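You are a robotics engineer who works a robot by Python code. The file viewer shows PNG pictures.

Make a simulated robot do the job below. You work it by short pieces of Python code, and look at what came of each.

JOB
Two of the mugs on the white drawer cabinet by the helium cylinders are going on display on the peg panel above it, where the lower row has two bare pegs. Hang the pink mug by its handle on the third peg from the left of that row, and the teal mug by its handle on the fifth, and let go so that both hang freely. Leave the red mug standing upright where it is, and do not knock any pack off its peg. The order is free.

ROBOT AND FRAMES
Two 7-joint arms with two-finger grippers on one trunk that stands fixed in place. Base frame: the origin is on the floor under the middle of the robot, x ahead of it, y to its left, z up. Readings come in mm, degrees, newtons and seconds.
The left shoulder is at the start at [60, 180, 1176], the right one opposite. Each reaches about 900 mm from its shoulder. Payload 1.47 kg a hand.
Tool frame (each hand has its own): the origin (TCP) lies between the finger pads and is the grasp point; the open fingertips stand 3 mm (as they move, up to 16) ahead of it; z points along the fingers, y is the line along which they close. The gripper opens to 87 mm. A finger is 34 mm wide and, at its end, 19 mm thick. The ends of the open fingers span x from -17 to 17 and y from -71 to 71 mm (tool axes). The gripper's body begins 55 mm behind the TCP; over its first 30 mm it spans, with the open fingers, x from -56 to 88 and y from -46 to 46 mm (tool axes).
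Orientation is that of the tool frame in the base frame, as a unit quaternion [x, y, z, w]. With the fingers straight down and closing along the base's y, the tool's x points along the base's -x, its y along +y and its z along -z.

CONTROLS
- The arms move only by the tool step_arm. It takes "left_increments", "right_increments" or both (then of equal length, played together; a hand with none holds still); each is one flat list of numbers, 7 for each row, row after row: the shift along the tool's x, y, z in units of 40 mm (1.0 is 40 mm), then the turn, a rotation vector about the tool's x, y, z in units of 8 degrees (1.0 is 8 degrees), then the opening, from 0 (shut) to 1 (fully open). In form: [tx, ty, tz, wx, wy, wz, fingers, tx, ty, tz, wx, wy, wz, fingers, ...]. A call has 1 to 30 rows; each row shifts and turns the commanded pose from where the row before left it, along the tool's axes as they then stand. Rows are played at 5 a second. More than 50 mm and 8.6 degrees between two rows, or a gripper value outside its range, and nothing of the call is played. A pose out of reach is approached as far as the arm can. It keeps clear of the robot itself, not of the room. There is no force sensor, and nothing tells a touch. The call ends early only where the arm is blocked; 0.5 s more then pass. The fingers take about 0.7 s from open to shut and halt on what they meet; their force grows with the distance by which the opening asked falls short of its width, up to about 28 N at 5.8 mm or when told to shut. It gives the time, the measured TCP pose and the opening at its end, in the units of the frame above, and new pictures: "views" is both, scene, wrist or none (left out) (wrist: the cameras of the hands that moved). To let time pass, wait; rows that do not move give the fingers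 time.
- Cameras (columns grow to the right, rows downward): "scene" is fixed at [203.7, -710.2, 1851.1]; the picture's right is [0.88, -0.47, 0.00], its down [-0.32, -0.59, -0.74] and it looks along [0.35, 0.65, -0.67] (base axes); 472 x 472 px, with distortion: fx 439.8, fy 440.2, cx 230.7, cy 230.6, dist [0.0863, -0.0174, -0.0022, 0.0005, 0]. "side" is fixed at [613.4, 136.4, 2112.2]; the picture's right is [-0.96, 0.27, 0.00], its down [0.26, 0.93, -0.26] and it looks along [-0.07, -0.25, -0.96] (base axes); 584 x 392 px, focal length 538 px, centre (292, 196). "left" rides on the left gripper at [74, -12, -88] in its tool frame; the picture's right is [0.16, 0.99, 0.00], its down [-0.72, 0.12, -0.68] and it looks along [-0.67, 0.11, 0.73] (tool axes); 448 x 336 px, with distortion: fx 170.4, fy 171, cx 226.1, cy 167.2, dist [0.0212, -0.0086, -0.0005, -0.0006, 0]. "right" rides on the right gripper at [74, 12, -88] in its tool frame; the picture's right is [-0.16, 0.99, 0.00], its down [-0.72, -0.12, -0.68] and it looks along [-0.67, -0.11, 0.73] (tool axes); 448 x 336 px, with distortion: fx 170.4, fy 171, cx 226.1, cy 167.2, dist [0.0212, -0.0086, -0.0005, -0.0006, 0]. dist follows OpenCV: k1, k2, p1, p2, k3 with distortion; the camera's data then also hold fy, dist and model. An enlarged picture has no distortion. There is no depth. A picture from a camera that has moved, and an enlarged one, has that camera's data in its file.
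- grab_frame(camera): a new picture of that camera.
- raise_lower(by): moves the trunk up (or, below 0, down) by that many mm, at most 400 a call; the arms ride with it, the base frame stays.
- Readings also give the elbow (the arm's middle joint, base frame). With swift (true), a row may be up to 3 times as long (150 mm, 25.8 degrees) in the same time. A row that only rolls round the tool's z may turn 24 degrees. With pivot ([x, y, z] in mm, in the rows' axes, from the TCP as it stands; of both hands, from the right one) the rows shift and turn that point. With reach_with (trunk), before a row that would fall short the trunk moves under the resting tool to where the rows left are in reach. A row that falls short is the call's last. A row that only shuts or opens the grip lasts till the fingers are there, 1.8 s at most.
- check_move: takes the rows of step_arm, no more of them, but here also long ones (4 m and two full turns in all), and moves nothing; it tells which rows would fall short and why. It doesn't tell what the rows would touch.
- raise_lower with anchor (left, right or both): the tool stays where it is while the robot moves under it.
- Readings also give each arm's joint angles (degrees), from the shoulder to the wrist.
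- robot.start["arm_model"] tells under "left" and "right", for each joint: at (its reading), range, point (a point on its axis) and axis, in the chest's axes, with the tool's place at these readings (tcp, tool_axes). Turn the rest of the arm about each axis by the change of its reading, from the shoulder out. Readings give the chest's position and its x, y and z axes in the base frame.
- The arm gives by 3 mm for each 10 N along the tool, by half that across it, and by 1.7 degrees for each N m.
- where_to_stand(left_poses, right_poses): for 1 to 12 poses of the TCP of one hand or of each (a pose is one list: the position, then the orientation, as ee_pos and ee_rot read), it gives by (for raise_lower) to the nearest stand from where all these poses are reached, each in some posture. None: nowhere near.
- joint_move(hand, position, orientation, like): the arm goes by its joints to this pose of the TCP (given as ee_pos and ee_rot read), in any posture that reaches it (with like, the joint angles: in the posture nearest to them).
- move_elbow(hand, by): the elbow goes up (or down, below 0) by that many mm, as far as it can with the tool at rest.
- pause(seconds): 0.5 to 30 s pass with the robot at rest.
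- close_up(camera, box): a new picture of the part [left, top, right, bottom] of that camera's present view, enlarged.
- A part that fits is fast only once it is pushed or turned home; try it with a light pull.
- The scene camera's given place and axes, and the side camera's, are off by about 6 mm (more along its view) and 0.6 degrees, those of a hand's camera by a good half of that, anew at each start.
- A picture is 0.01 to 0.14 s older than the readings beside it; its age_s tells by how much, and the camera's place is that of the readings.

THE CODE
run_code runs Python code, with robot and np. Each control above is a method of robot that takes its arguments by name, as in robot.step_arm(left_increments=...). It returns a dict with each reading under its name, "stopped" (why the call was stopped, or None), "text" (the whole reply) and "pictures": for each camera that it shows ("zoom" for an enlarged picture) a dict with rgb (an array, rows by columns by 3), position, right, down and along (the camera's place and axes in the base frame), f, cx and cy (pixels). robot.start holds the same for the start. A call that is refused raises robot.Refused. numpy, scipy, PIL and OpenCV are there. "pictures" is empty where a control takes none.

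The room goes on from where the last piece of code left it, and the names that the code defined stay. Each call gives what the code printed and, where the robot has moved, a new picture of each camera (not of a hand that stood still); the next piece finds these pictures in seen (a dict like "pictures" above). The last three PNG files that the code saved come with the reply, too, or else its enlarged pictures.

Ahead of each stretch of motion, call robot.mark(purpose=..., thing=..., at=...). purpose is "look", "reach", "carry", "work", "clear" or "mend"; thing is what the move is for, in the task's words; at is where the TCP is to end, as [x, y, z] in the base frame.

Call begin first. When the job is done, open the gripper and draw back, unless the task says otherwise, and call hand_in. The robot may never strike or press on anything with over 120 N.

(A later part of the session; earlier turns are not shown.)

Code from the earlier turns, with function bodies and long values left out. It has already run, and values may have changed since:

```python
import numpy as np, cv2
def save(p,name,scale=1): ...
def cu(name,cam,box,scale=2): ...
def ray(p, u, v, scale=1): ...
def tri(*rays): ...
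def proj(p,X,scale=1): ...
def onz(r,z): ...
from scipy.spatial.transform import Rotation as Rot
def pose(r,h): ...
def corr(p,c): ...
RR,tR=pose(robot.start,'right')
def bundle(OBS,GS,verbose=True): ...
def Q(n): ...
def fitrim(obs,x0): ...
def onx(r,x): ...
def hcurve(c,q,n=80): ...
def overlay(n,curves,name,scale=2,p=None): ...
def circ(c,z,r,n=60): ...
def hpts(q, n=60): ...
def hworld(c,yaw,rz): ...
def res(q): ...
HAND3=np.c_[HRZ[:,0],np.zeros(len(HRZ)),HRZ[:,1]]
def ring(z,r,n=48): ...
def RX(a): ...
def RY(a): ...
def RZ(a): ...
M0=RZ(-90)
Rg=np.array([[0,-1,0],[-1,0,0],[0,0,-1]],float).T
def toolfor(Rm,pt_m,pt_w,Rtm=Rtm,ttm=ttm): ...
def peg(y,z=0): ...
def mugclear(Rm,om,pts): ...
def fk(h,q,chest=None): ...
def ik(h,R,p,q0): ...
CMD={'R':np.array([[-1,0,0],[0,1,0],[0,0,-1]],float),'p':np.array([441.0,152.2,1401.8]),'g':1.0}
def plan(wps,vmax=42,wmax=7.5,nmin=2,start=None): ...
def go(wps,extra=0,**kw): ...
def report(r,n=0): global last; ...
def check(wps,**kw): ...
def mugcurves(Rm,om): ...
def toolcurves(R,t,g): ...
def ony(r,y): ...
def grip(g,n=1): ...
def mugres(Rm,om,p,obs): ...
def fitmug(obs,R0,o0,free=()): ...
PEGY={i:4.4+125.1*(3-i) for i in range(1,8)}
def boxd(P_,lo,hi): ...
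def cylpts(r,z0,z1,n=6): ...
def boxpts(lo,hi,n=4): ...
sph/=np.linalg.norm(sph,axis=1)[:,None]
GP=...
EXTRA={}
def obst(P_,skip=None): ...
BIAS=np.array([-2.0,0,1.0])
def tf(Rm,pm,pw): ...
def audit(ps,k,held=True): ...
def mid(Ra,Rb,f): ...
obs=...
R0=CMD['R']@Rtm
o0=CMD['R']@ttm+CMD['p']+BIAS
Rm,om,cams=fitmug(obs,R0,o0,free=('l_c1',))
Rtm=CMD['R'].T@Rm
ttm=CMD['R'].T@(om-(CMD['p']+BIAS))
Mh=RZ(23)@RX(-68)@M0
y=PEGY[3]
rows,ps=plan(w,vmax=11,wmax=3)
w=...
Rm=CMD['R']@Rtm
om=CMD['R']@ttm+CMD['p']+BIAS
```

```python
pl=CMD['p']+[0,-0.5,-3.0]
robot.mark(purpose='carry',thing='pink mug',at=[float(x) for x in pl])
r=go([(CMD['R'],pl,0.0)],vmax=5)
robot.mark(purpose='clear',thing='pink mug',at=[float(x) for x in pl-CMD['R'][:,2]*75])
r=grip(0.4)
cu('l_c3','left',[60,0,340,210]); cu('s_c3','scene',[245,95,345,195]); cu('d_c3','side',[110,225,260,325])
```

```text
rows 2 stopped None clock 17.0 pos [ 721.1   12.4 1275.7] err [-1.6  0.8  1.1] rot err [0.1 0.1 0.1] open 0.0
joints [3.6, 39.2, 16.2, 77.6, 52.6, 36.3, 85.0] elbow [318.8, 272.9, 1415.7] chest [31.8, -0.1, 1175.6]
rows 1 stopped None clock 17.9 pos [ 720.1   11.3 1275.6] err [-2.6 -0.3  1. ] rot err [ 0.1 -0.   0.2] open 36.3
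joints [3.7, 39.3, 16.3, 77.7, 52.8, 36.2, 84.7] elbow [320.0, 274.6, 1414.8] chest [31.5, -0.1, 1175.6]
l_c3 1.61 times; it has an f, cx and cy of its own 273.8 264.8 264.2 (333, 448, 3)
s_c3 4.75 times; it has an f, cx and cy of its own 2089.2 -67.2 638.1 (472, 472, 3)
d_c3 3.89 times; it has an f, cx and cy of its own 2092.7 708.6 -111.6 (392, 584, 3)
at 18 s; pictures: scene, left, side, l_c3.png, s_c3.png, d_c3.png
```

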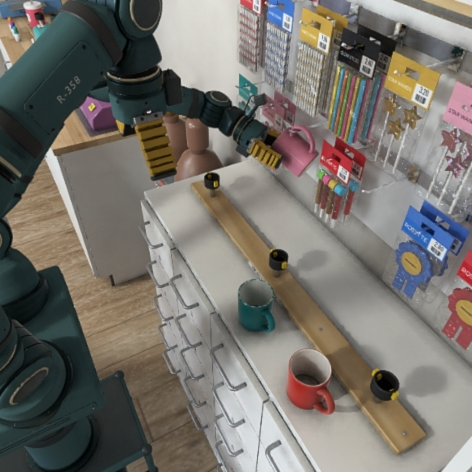

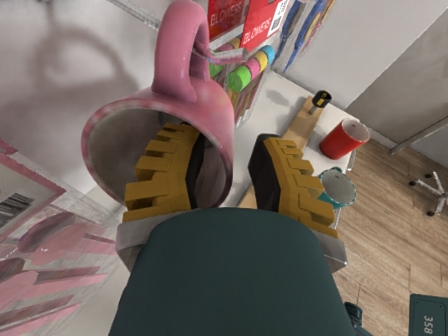

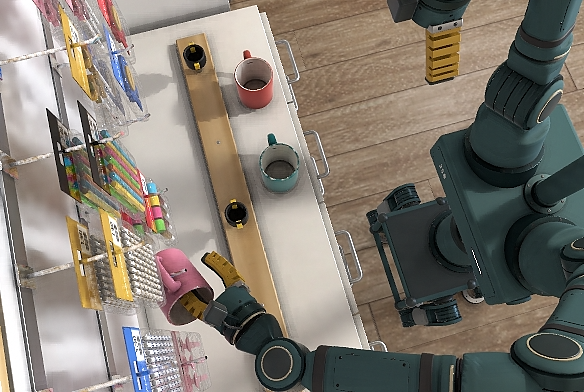

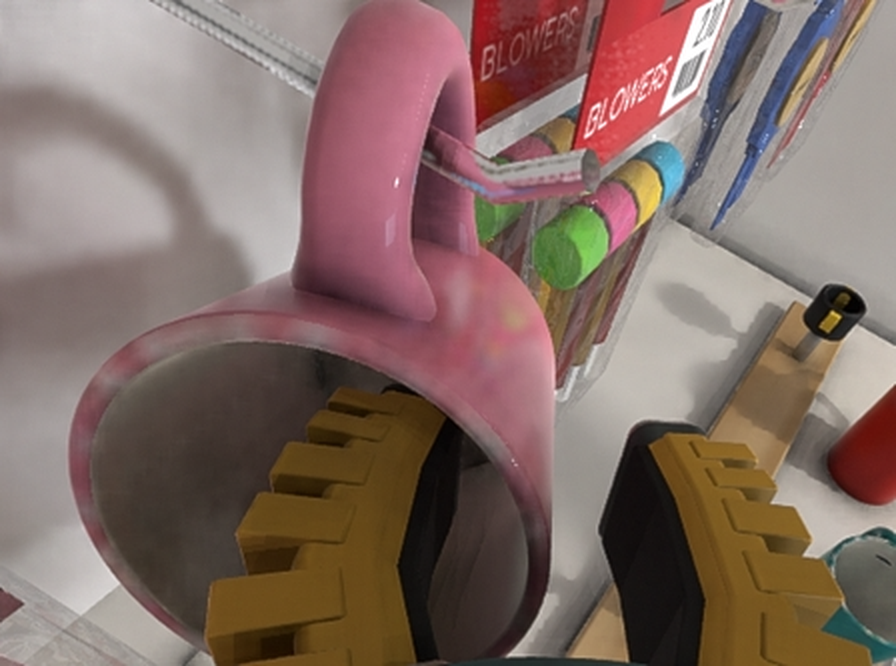

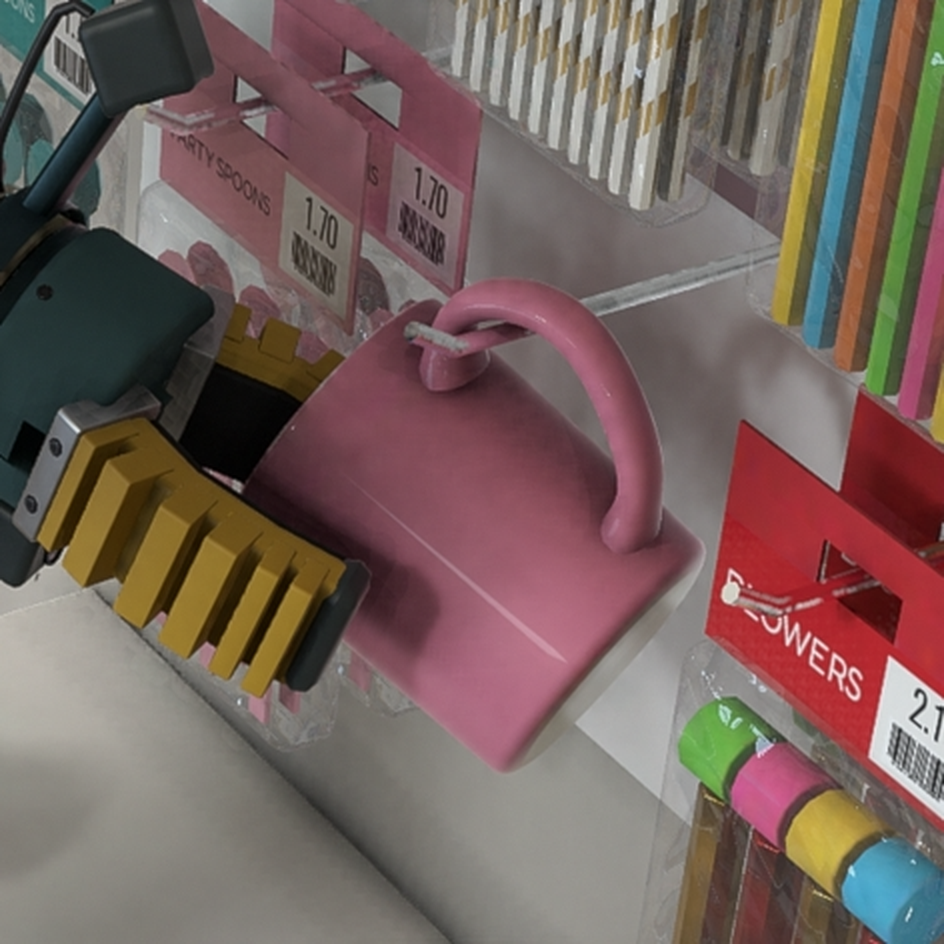

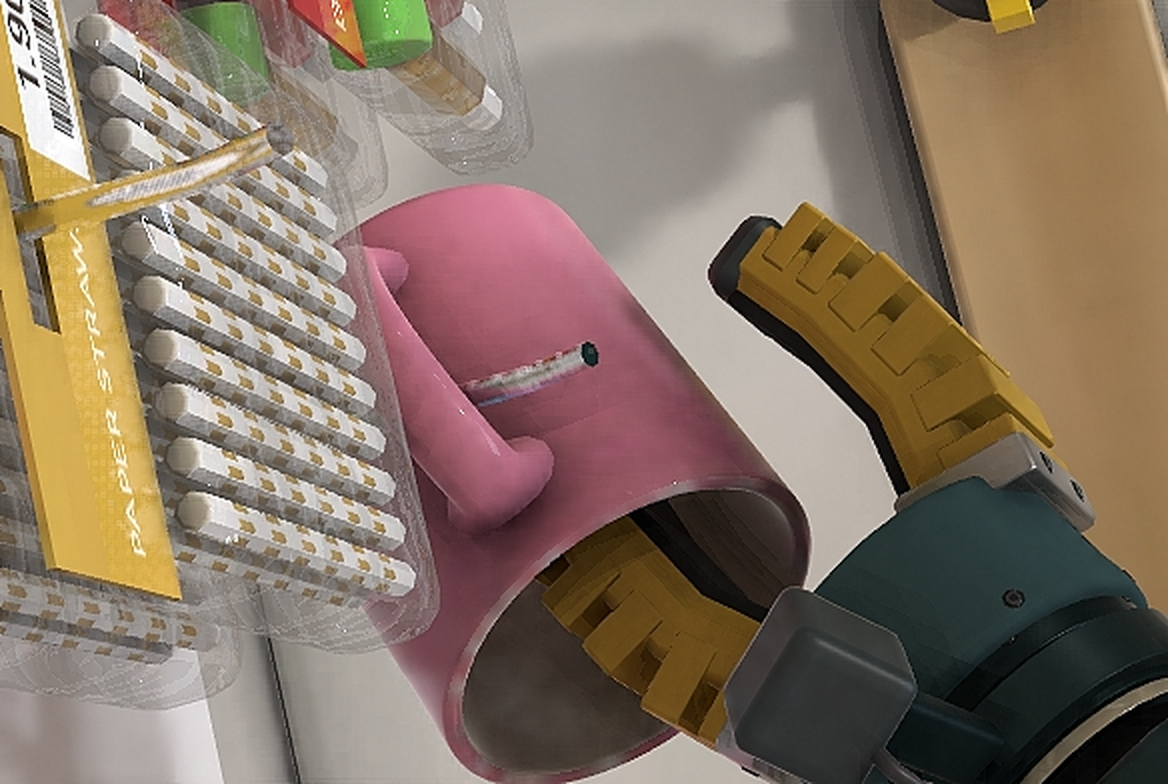

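```python
R3=CMD['R'].copy(); p3=CMD['p'].copy()
pg_teal=np.array([506.5,-196.0,1067.5]); ph=pg_teal+[0,0,66]
w_out=[(R3,p3-R3[:,2]*58,0.4),(mid(R3,Rg,0.15),p3-R3[:,2]*80+[-45,-5,-8],0.4),(mid(R3,Rg,0.75),np.array([530,-90,1205.]),0.4),(Rg,ph+[0,-0,25],0.4),(Rg,ph,0.4)]
ps=check(w_out,vmax=36,wmax=7)
Rp=R3@Rtm; op=R3@ttm+p3+BIAS
def solid_d(P_,Rm,om):
    q=(P_-om)@Rm; r=np.hypot(q[:,0],q[:,1]); dz=np.maximum(np.maximum(-q[:,2],q[:,2]-95),0)
    dw=np.hypot(np.maximum(np.abs(r-38)-2,0),dz); dh=np.linalg.norm(q[:,None]-HAND3[None],axis=2).min(1)-7
    return round(float(min(dw.min(),dh.min())))
RGP=np.concatenate([boxpts([-17,-71,-70],[17,71,3],5),sph*24+[76,12,-92],cylpts(48,-193,-55)])@RR.T+tR
def segd(P_,a,b):
    t=np.clip((P_-a)@(b-a)/((b-a)@(b-a)),0,1); return np.linalg.norm(P_-a-np.outer(t,b-a),axis=1).min()
def armaudit(ps,hung):
    q=np.array(last['left_joint angles'])
    for R,p,g in ps:
        q,e=ik('left',R,p,q); pts=fk('left',q)[2]; G=GP@R.T+p+BIAS
        print(p,obst(G),'hung',[solid_d(G,*h) for h in hung],'forearm-right',round(segd(RGP,pts[3],pts[5])-55),'elbow',pts[3])
armaudit(ps,[(Rp,op)])
```

```text
19 every row is in reach
[ 720.8   19.1 1277.8] ('pack2', 19) hung [8] forearm-right 317 elbow [ 317.7  277.5 1418.2]
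[ 712.8   39.4 1286.4] ('pack2', 15) hung [11] forearm-right 325 elbow [ 306.3  287.2 1425.8]
[ 696.3   59.  1292.8] ('pack2', 19) hung [18] forearm-right 334 elbow [ 288.8  299.1 1436.6]
[ 669.7   68.3 1292.5] ('peg2', 40) hung [37] forearm-right 332 elbow [ 267.4  301.8 1452.7]
[ 641.3   72.6 1291.8] ('peg2', 61) hung [49] forearm-right 322 elbow [ 246.6  296.6 1469.1]
[ 622.4   68.7 1288.9] ('peg2', 80) hung [54] forearm-right 309 elbow [ 235.3  290.  1478.4]
[ 604.9   57.  1282. ] ('peg2', 100) hung [59] forearm-right 290 elbow [ 228.4  281.1 1485.4]
[ 588.9   39.1 1272. ] ('peg3', 113) hung [71] forearm-right 266 elbow [ 225.6  269.7 1490.4]
[ 574.4   16.6 1259.8] ('peg3', 126) hung [91] forearm-right 237 elbow [ 226.8  255.  1493.6]
[ 561.3   -8.9 1246.2] ('peg3', 137) hung [111] forearm-right 206 elbow [ 231.4  236.7 1495. ]
[ 549.7  -35.9 1232.2] ('holder1', 140) hung [129] forearm-right 174 elbow [ 238.1  214.6 1494.5]
[ 539.5  -62.7 1218.5] ('holder1', 120) hung [145] forearm-right 144 elbow [ 245.7  189.7 1491.9]
[ 530.8  -87.7 1206.1] ('holder1', 106) hung [162] forearm-right 118 elbow [ 253.   163.5 1487.3]
[ 522.6 -116.6 1195.7] ('teal', 92) hung [181] forearm-right 90 elbow [ 260.7  131.7 1479.2]
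[ 514.9 -151.8 1186.2] ('teal', 77) hung [203] forearm-right 64 elbow [ 268.6   92.4 1464.7]
[ 509. -182. 1175.] ('teal', 67) hung [223] forearm-right 52 elbow [ 275.    57.5 1446.9]
[ 506.5 -195.9 1159.8] ('teal', 52) hung [234] forearm-right 56 elbow [ 279.2   40.2 1435. ]
[ 506.5 -196.  1141.1] ('teal', 33) hung [232] forearm-right 64 elbow [ 282.5   37.8 1430.8]
[ 506.5 -196.  1133.5] ('teal', 26) hung [231] forearm-right 68 elbow [ 284.    36.7 1428.9]
at 18 s; pictures: scene, side
```

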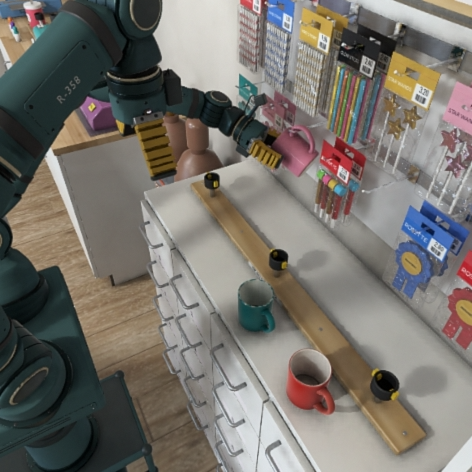

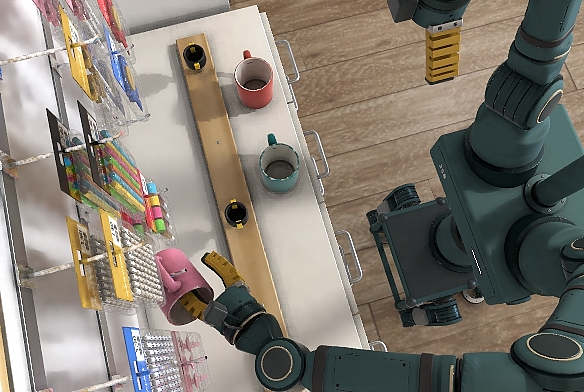

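```python
robot.mark(purpose='clear',thing='pink mug',at=[float(x) for x in w_out[1][1]])
r=go(w_out[:2],vmax=24,wmax=6)
robot.mark(purpose='reach',thing='teal mug',at=[float(x) for x in pg_teal])
r=go(w_out[2:],vmax=40,wmax=7.5)
cu('l_t1','left',[60,0,340,210]); cu('s_t1','scene',[205,240,305,340]); cu('s_pk','scene',[245,95,345,195])
overlay('l_t1',mugcurves(M0,np.array([541.5,-195.6,1000])),'o_l_t1.png')
```

```text
rows 7 stopped None clock 19.7 pos [ 638.5   72.6 1293.2] err [-1.8 -0.   1.5] rot err [ 0.  -0.   0.3] open 36.3
joints [4.9, 24.2, 11.3, 90.5, 42.7, 43.7, 89.5] elbow [243.7, 295.1, 1470.5] chest [31.5, -0.1, 1175.6]
rows 14 stopped None clock 22.8 pos [ 503.9 -196.5 1134.6] err [-2.6 -0.5  1.1] rot err [-0.   0.  -0.2] open 36.3
joints [-46.5, 52.9, -7.0, 75.3, -10.2, 65.8, 137.0] elbow [277.3, 34.9, 1430.5] chest [31.7, -0.3, 1175.6]
l_t1 1.61 times; it has an f, cx and cy of its own 273.8 264.8 264.2 (333, 448, 3)
s_t1 4.73 times; it has an f, cx and cy of its own 2079.1 121.5 -43.6 (472, 472, 3)
s_pk 4.75 times; it has an f, cx and cy of its own 2089.2 -67.2 638.1 (472, 472, 3)
at 23 s; pictures: scene, left, side, s_t1.png, s_pk.png, o_l_t1.png
```

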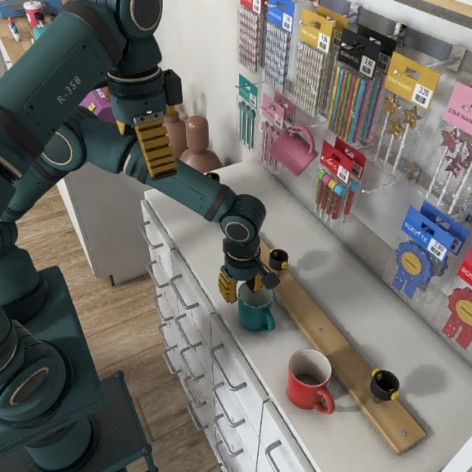

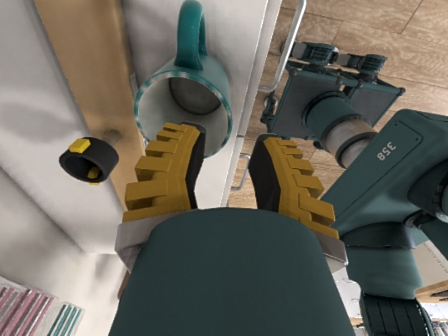

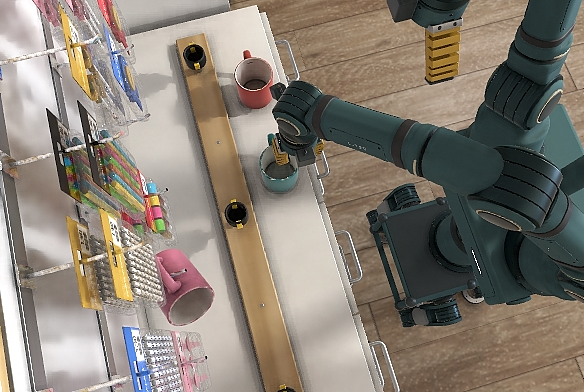

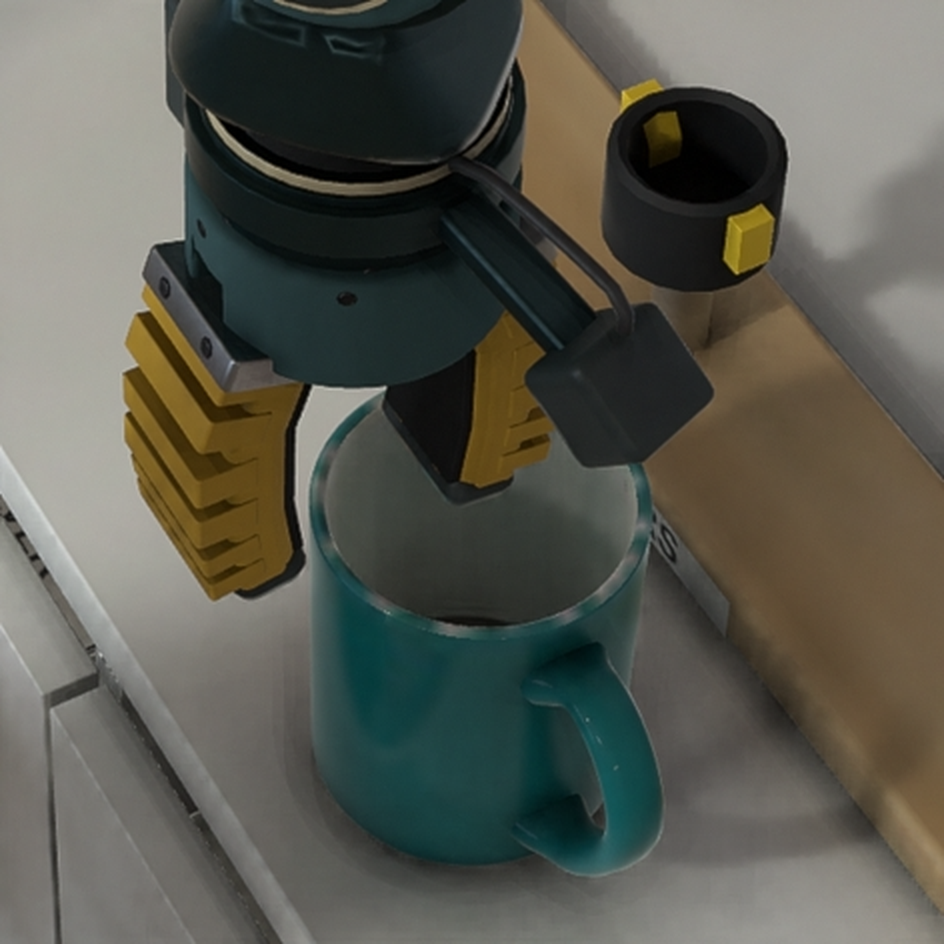

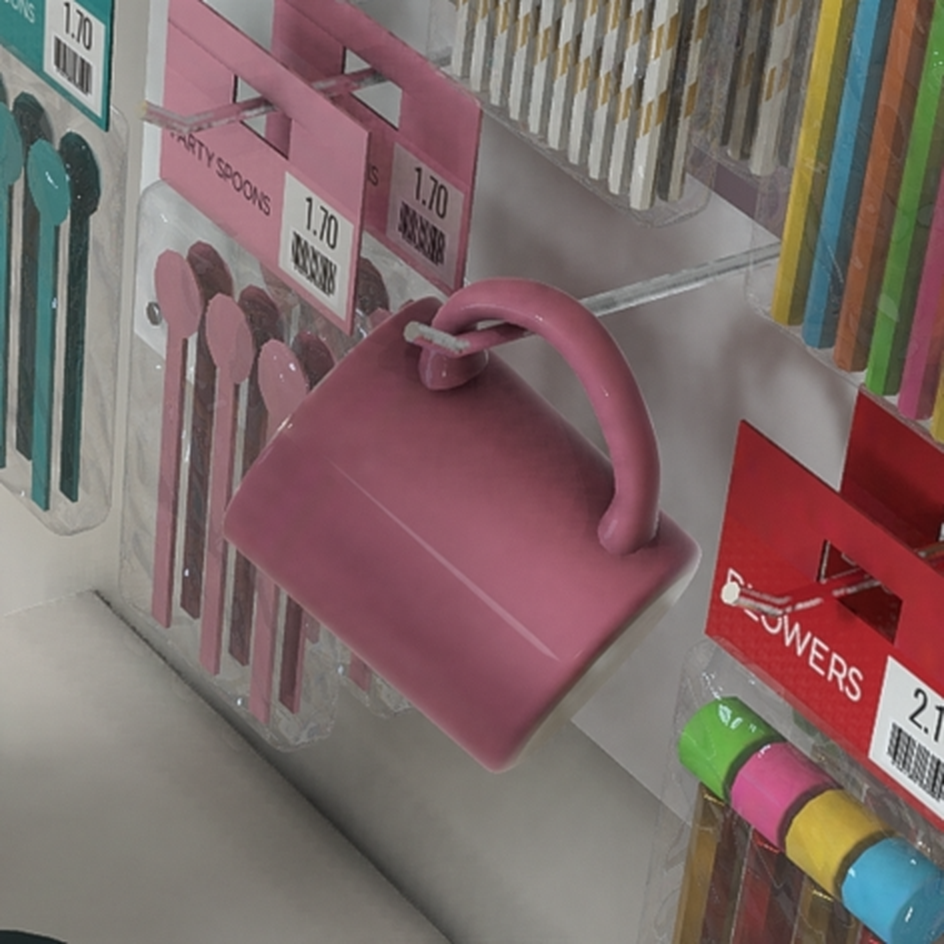

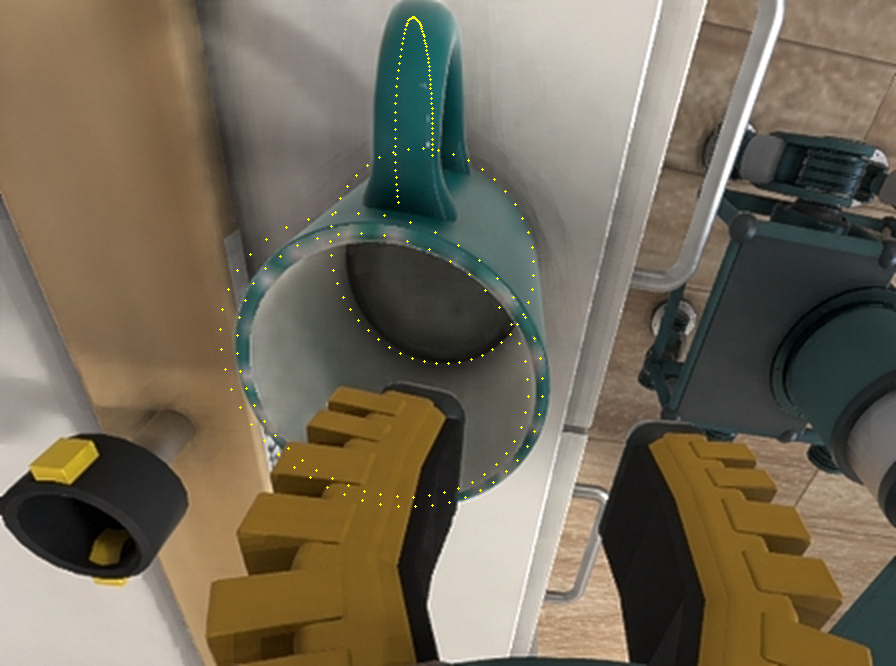

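```python
robot.mark(purpose='reach',thing='teal mug',at=[float(x) for x in pg_teal])
rows,ps=plan([(Rg,pg_teal,0.4)],vmax=25)
rows=np.r_[rows,[[0,0,0,0,0,0,0.4]],[[0,0,0,0,0,0,0.0]]]
r=robot.step_arm(left_increments=[float(x) for x in rows.ravel()])
CMD.update(R=Rg,p=pg_teal.copy(),g=0.0); report(r,len(rows))
cu('l_t2','left',[60,0,340,210]); cu('s_t2','scene',[205,245,305,345])
```

```text
rows 6 stopped None clock 24.7 pos [ 504.4 -197.  1068.5] err [-2.1 -1.   1. ] rot err [-0.2  0.   0. ] open 0.0
joints [-44.5, 57.3, -6.2, 78.7, -11.6, 57.8, 138.0] elbow [295.9, 25.1, 1407.8] chest [31.3, -0.0, 1175.8]
l_t2 1.61 times; it has an f, cx and cy of its own 273.8 264.8 264.2 (333, 448, 3)
s_t2 4.73 times; it has an f, cx and cy of its own 2079.1 121.5 -67.0 (472, 472, 3)
at 25 s; pictures: scene, left, side, l_t2.png, s_t2.png
```

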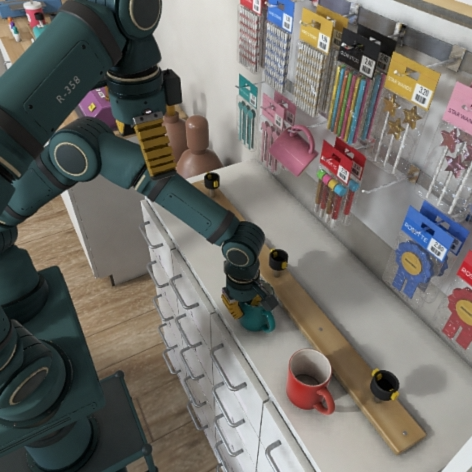

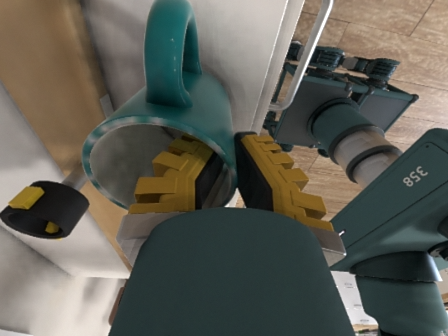

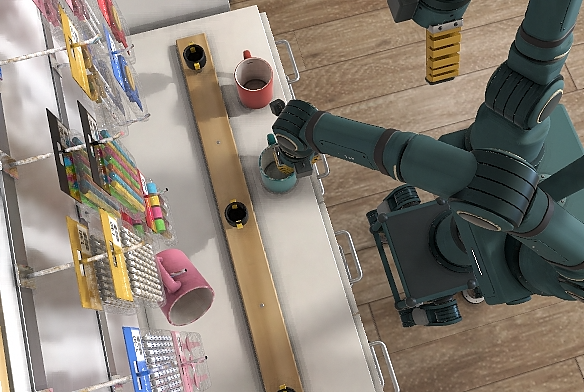

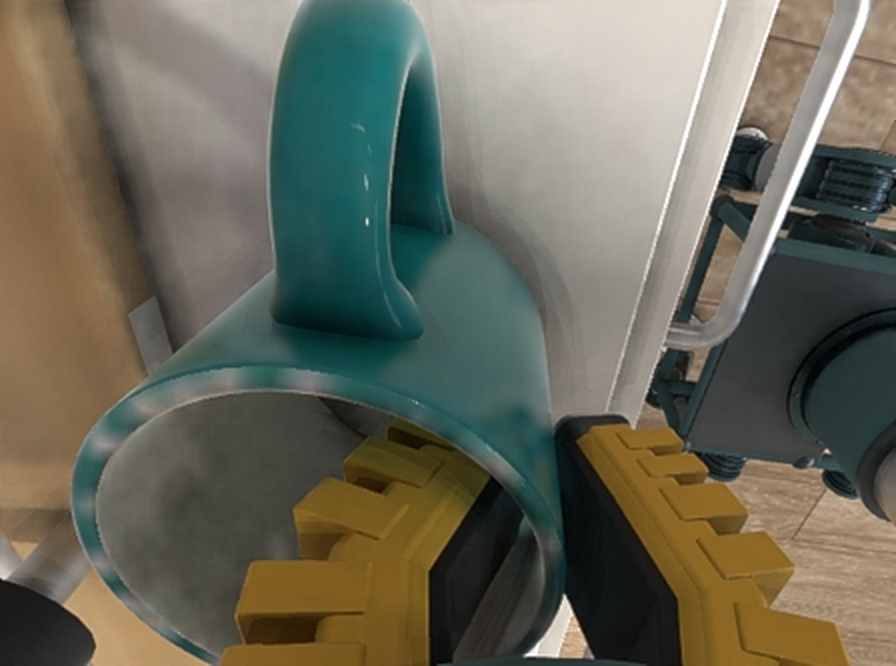

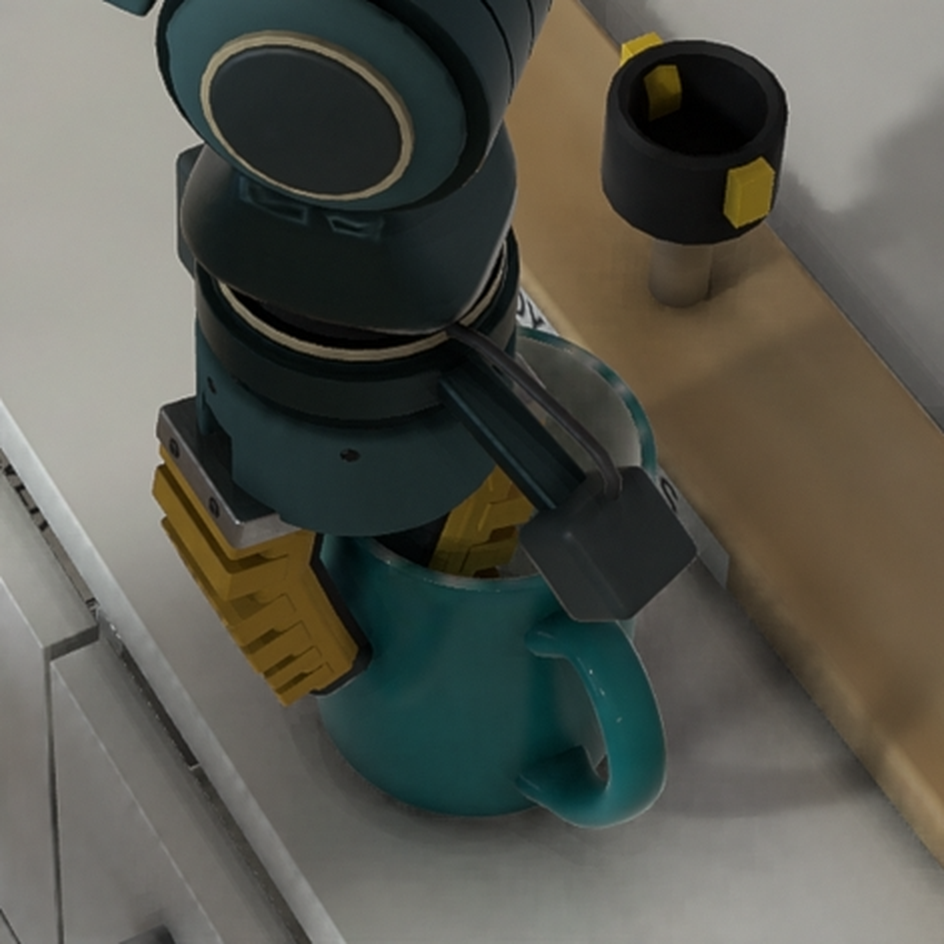

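```python
robot.mark(purpose='carry',thing='teal mug',at=[660,-234,1298])
r=go([(Rg,pg_teal+[0,0,25],0.0)],vmax=12)
cu('l_t3','left',[60,0,340,210]); cu('s_t3','scene',[205,245,305,345])
```

```text
rows 4 stopped None clock 25.9 pos [ 504.7 -197.2 1093.3] err [-1.8 -1.2  0.8] rot err [-0.1  0.1 -0.2] open 0.0
joints [-45.1, 55.7, -6.2, 77.2, -11.2, 61.1, 137.6] elbow [293.0, 25.7, 1415.1] chest [31.5, -0.0, 1175.8]
l_t3 1.61 times; it has an f, cx and cy of its own 273.8 264.8 264.2 (333, 448, 3)
s_t3 4.73 times; it has an f, cx and cy of its own 2079.1 121.5 -67.0 (472, 472, 3)
at 26 s; pictures: scene, left, side, l_t3.png, s_t3.png
```

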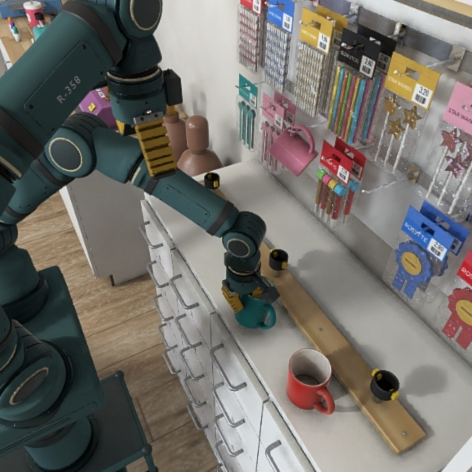

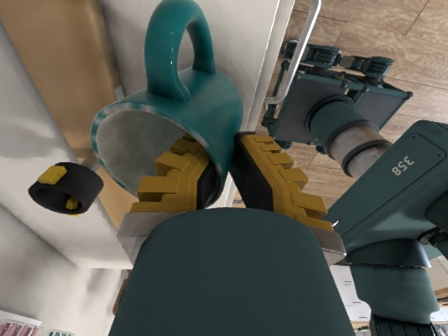

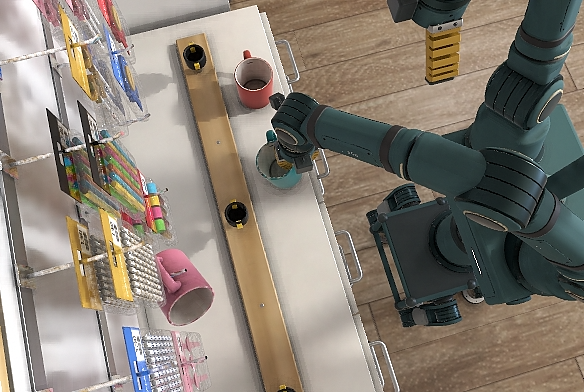

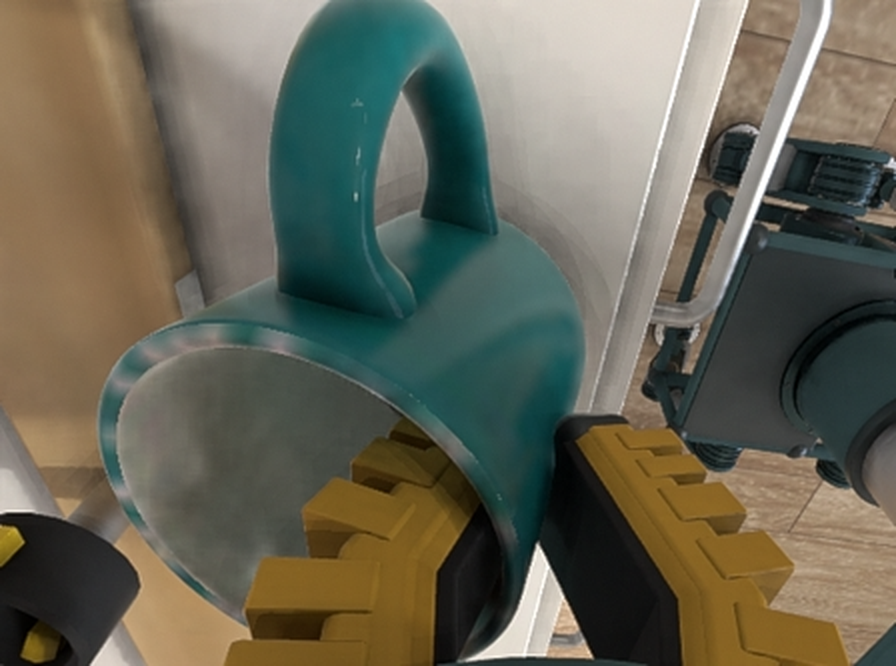

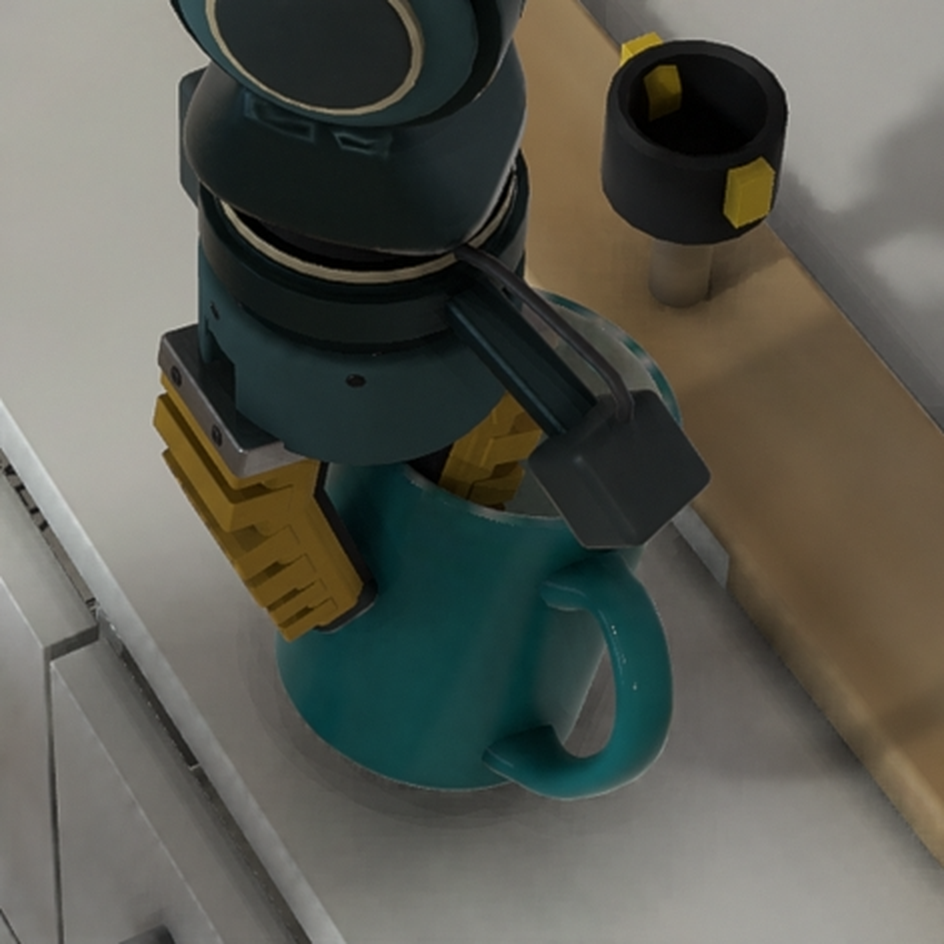

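```python
Rtm=Rtm@RZ(4.5); EXTRA.pop('teal')
Mh=RZ(23)@RX(-68)@M0
Rpre,ppre=tf(Mh,[53,0,60],[706,PEGY[5]-1,1338.5])
w=[(mid(CMD['R'],Rpre,0.18),np.array([524,-200,1160.]),0.0),(mid(CMD['R'],Rpre,0.85),ppre+[-50,4,-12],0.0),(Rpre,ppre,0.0)]
ps=check(w,vmax=30,wmax=6); audit(ps,5); armaudit(ps,[(Rp,op)])
Rf,pf=tf(Mh,[62,0,66.5],[767,PEGY[5],1330.5]); print('hung'); audit([(Rf,pf,0)],5); armaudit([(Rf,pf-Rf[:,2]*s,0) for s in (0,30,60)],[(Rp,op)])
```

```text
15 every row is in reach
[ 506.1 -196.3 1100.8] hand ('holder1', 77) mug ('top', 24) peg 264.5
[ 510.9 -197.3 1122.7] hand ('holder1', 73) mug ('plank', 37) peg 242.6
[ 518.5 -199.1 1151.3] hand ('holder1', 76) mug ('holder1', 48) peg 213.8
[ 526.7 -201.4 1172.3] hand ('holder1', 84) mug ('holder1', 47) peg 191.3
[ 534.6 -204.5 1190.8] hand ('holder1', 94) mug ('holder1', 51) peg 171.7
[ 542.5 -208.3 1207.8] hand ('holder1', 107) mug ('holder1', 60) peg 154.1
[ 550.7 -212.4 1223.4] hand ('holder1', 119) mug ('holder1', 74) peg 138.3
[ 559.5 -216.8 1237.5] hand ('holder1', 132) mug ('holder1', 89) peg 124.1
[ 569.4 -221.2 1250.3] hand ('peg5', 136) mug ('holder1', 105) peg 111.1
[ 580.6 -225.2 1261.6] hand ('peg5', 120) mug ('pack6', 105) peg 97.0
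[ 593.4 -228.9 1271.6] hand ('peg5', 103) mug ('pack6', 90) peg 81.2
[ 608.4 -231.8 1280.3] hand ('peg5', 85) mug ('pack6', 76) peg 63.6
[ 631.5 -234.1 1287.3] hand ('peg5', 63) mug ('pack6', 57) peg 40.7
[ 651.5 -235.4 1291.1] hand ('peg5', 46) mug ('pack6', 45) peg 23.4
[ 658.2 -235.8 1292.2] hand ('peg5', 41) mug ('pack4', 40) peg 18.5
[ 508.1 -196.3 1099.8] ('holder1', 77) hung [222] forearm-right 83 elbow [ 290.3   33.1 1421.1]
[ 512.9 -197.3 1121.7] ('holder1', 73) hung [219] forearm-right 76 elbow [ 286.8   45.8 1431.3]
[ 520.5 -199.1 1150.3] ('holder1', 76) hung [216] forearm-right 70 elbow [ 282.6   62.7 1443.1]
[ 528.7 -201.4 1171.3] ('holder1', 84) hung [212] forearm-right 68 elbow [ 280.4   77.4 1450.8]
[ 536.6 -204.5 1189.8] ('holder1', 94) hung [206] forearm-right 69 elbow [ 278.7   90.6 1456.6]
[ 544.5 -208.3 1206.8] ('holder1', 107) hung [201] forearm-right 72 elbow [ 277.7  102.6 1460.9]
[ 552.7 -212.4 1222.4] ('holder1', 119) hung [196] forearm-right 76 elbow [ 277.8  113.6 1463.6]
[ 561.5 -216.8 1236.5] ('holder1', 132) hung [192] forearm-right 81 elbow [ 279.3  123.7 1464.6]
[ 571.4 -221.2 1249.3] ('peg5', 136) hung [188] forearm-right 88 elbow [ 282.9  133.2 1463.6]
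[ 582.6 -225.2 1260.6] ('peg5', 120) hung [182] forearm-right 97 elbow [ 289.   142.7 1460.2]
[ 595.4 -228.9 1270.6] ('peg5', 103) hung [175] forearm-right 108 elbow [ 298.3  152.4 1453.6]
[ 610.4 -231.8 1279.3] ('peg5', 85) hung [166] forearm-right 122 elbow [ 311.2  162.8 1442.9]
[ 633.5 -234.1 1286.3] ('peg5', 63) hung [148] forearm-right 142 elbow [ 330.4  171.4 1424. ]
[ 653.5 -235.4 1290.1] ('peg5', 46) hung [132] forearm-right 158 elbow [ 345.9  175.1 1406.1]
[ 660.2 -235.8 1291.2] ('peg5', 41) hung [127] forearm-right 164 elbow [ 351.   176.1 1399.7]
hung
[ 720.3 -237.2 1273.4] hand ('pack4', 20) mug ('pack4', 11) peg -0.4
[ 722.3 -237.2 1272.4] ('pack4', 20) hung [72] forearm-right 201 elbow [ 382.6  149.2 1348.8]
[ 708.3 -212.3 1281.7] ('pack4', 19) hung [74] forearm-right 205 elbow [ 374.3  179.5 1365.8]
[ 694.4 -187.4 1290.9] ('pack4', 19) hung [76] forearm-right 208 elbow [ 364.   207.5 1380. ]
at 26 s; pictures: scene, side
```

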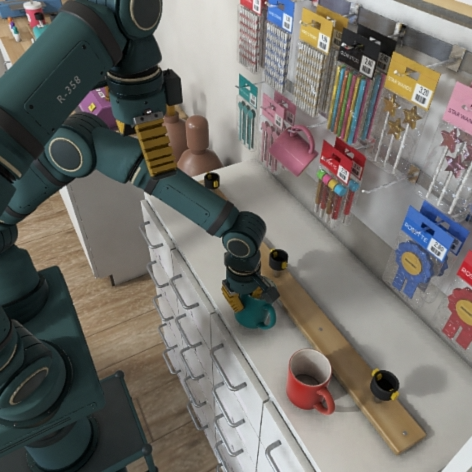

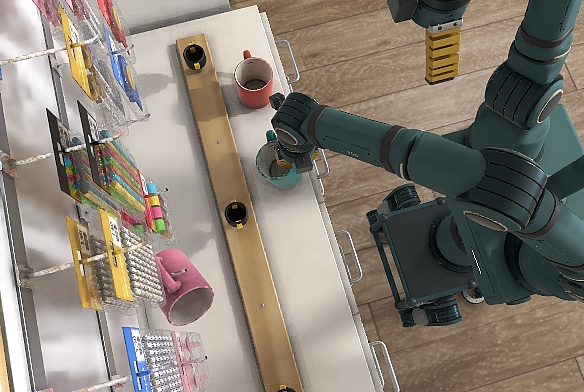

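```python
robot.mark(purpose='carry',thing='teal mug',at=[float(x) for x in ppre])
r=go(w,vmax=30,wmax=6)
cu('l_t4','left',[60,0,340,210]); cu('s_t4','scene',[295,160,405,270]); cu('d_t4','side',[110,75,260,175])
```

```text
rows 15 stopped None clock 30.0 pos [ 656.  -237.4 1291.6] err [-4.2 -1.6  0.4] rot err [-0.1  0.2  0.2] open 0.0
joints [-12.5, 49.5, 31.1, 77.1, 19.8, 8.7, 115.6] elbow [346.9, 173.9, 1403.3] chest [31.7, -0.2, 1175.8]
l_t4 1.61 times; it has an f, cx and cy of its own 273.8 264.8 264.2 (333, 448, 3)
s_t4 4.31 times; it has an f, cx and cy of its own 1896.8 -272.8 302.5 (472, 472, 3)
d_t4 3.89 times; it has an f, cx and cy of its own 2092.7 708.6 472.4 (392, 584, 3)
at 30 s; pictures: scene, left, side, l_t4.png, s_t4.png, d_t4.png
```

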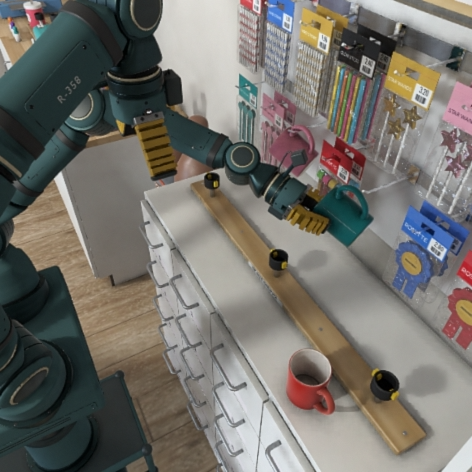

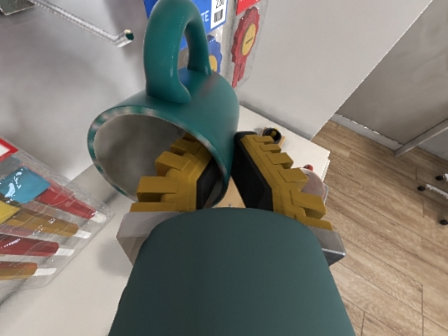

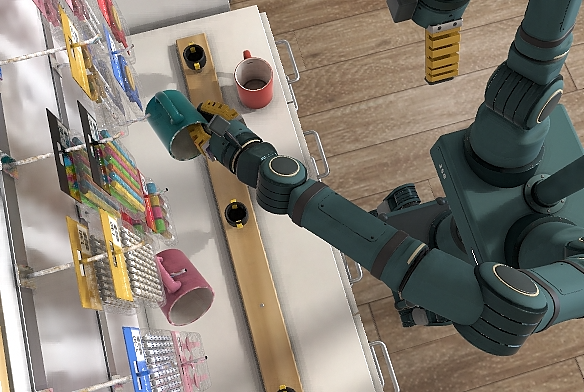

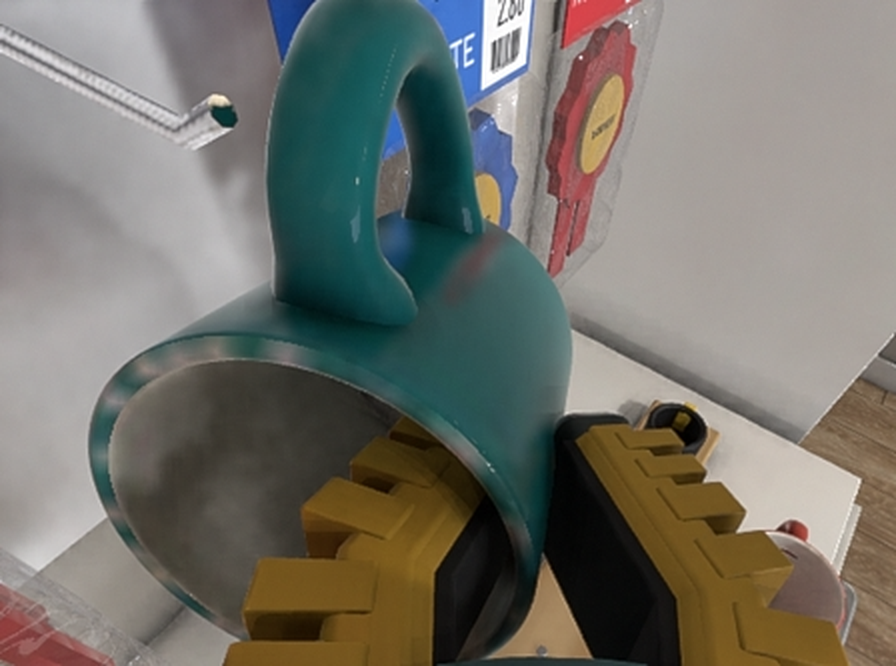

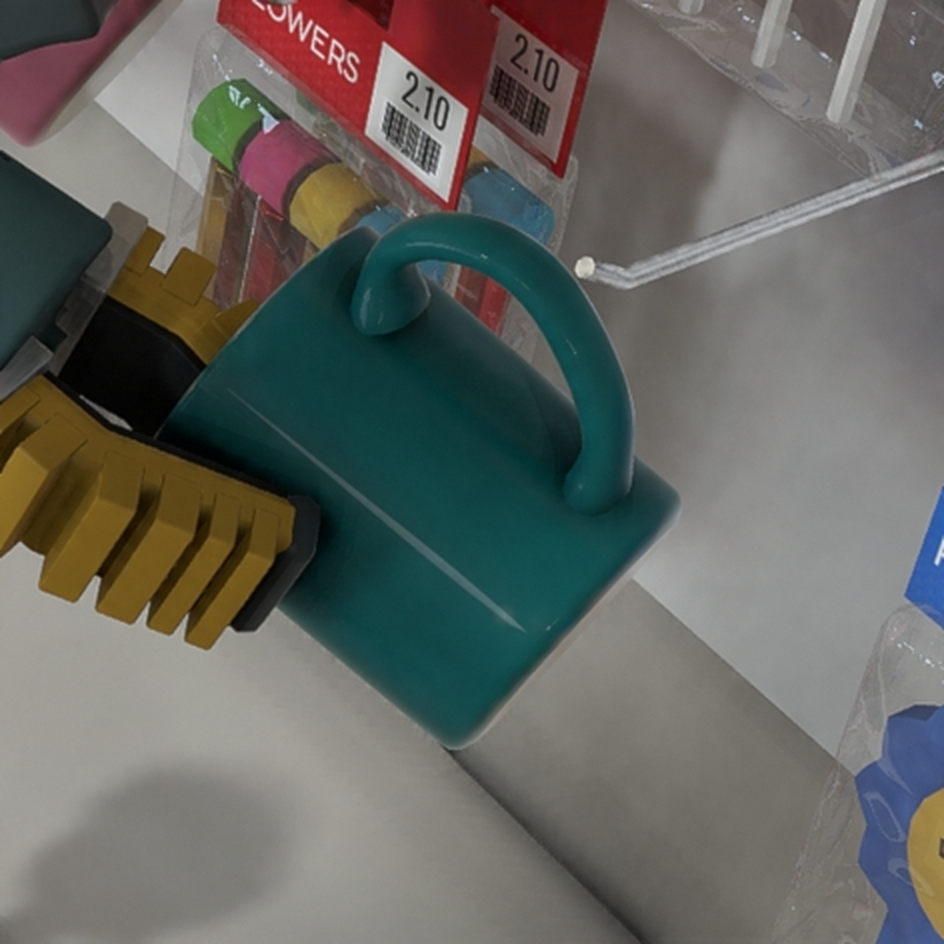

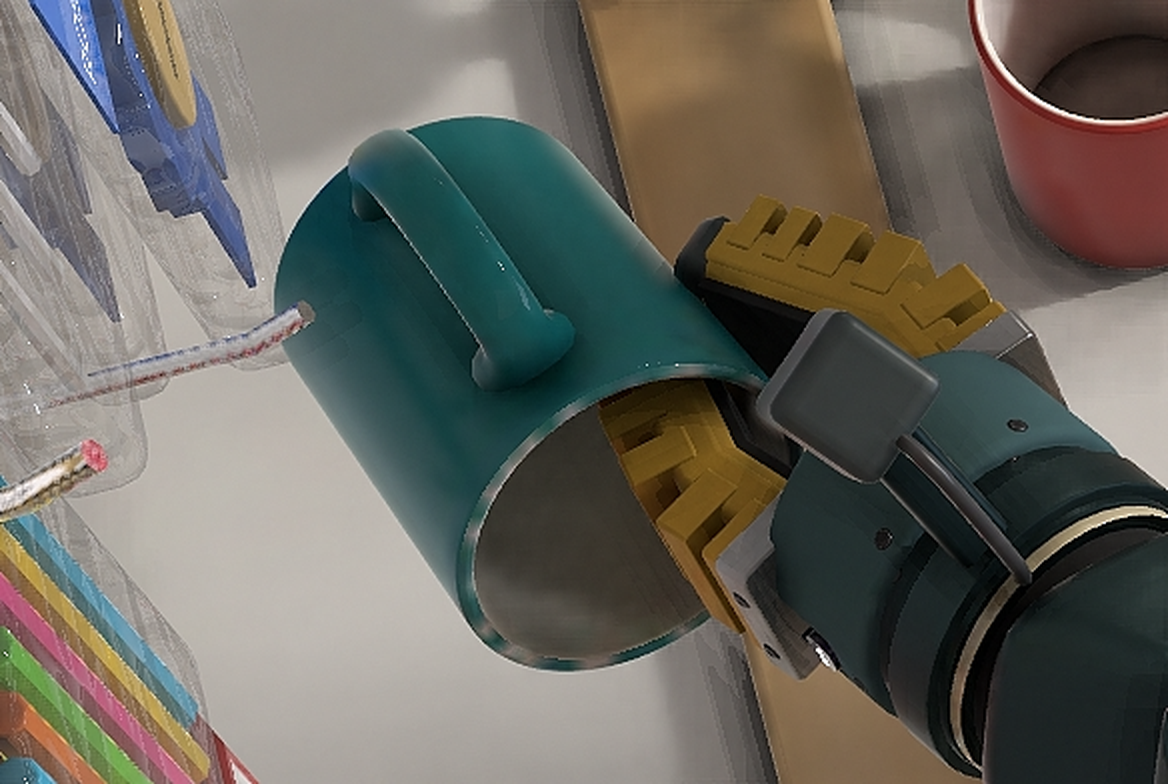

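```python
obs={'s_t4':{'b':[(290,618),(400,706),(470,314),(545,378)],'h':[(445,212),(540,245),(605,330),(634,420),(390,230),(430,260),(500,283),(550,345),(579,420)]},
 'd_t4':{'ro':[(457,570),(570,671),(680,637)],'ri':[(474,575),(570,657),(520,468),(600,404),(690,378)],'b':[(575,155),(640,230),(305,380),(380,495),(440,585)],'h':[(420,255),(465,325),(460,188),(510,262)]},
 'l_t4':{'ro':[(89,450),(140,358),(135,560)],'ri':[(109,460),(240,359),(320,374),(400,411),(470,478),(510,550),(150,385)],'b':[(220,308)],'h':[(267,180),(275,90),(305,17),(440,22),(470,140),(376,200),(385,135),(410,72),(406,150)]}}
R0=CMD['R']@Rtm; o0=CMD['R']@ttm+CMD['p']+BIAS
Rm,om,cams=fitmug(obs,R0,o0,free=('l_t4',))
print('hole',om+Rm@[53,0,60],'rot vs plan',Rot.from_matrix(Rm@R0.T).as_rotvec(degrees=True),'axis',Rm[:,2]*100,'normal',Rm[:,1]*100)
print('tip by three cams',tri(ray(cams['l_t4'],223,115,2),ray(Q('d_t4'),305,312,2),ray(Q('s_t4'),585,267,2)))
for n in obs: overlay(n,mugcurves(Rm,om)+[peg(PEGY[5])],'o_'+n+'.png',p=cams[n])
Rtm=CMD['R'].T@Rm; ttm=CMD['R'].T@(om-(CMD['p']+BIAS))
y=PEGY[5]; Mh=RZ(22)@RX(-68)@M0
w=[tf(Mh,[53,0,60],[722,y-1.5,1338.2])+(0.,),tf(Mh,[53,0,60],[738,y+0.5,1336.6])+(0.,),tf(Mh,[53,0,60],[752,y+0.5,1331.2])+(0.,),tf(Mh,[60,0,65.5],[767,y,1330.5])+(0.,)]
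ps=check(w,vmax=11,wmax=3); audit(ps,5)
```

```text
res [-1.  -1.6 -0.5 -1.3 -0.2  0.8  0.1  0.5 -0.3  0.  -1.  -0.3 -0.2  0.2
  0.1  0.4  0.  -0.  -0.4 -0.4 -0.1 -0.4 -0.1 -3.3 -1.3 -0.1 -0.4  0.1
  0.6  0.  -0.3 -0.3  0.8  0.1  0.5  0.3  0.2 -0.8 -0.9 -0.1 -0.7 -0.1
 -0.1 -0.4  0.2 -0.1 -0.1 -0.  -3.2  0.   0.4 -0.3  0.1] cam shift [ 2.7 -2.2  0.8]
hole [ 700.8 -247.2 1338.3] rot vs plan [-4.3 -1.7 -2.1] axis [-34.1  89.1  29.9] normal [93.4 35.7 -0.1]
tip by three cams (array([ 733. , -245.6, 1337.7]), array([0.9, 0.6, 0.8]))
9 every row is in reach
[ 660.5 -235.5 1292.7] hand ('peg5', 40) mug ('pack6', 40) peg 20.0
[ 667.4 -234.6 1293.7] hand ('peg5', 36) mug ('pack4', 34) peg 16.1
[ 677.5 -233.4 1294.3] hand ('peg5', 32) mug ('pack4', 25) peg 10.5
[ 687.7 -231.8 1293.6] hand ('peg5', 30) mug ('pack4', 16) peg 7.7
[ 697.6 -231.3 1291.8] hand ('peg5', 29) mug ('pack4', 10) peg 6.4
[ 707.1 -231.3 1287.7] hand ('pack4', 28) mug ('pack4', 9) peg 8.8
[ 716.  -232.2 1283.1] hand ('pack4', 21) mug ('pack4', 9) peg 6.1
[ 721.9 -233.6 1279.4] hand ('pack4', 17) mug ('pack4', 10) peg 3.0
[ 723.8 -234.1 1278.1] hand ('pack4', 16) mug ('pack4', 10) peg 1.8
at 30 s; pictures: scene, side, o_s_t4.png, o_d_t4.png, o_l_t4.png
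```

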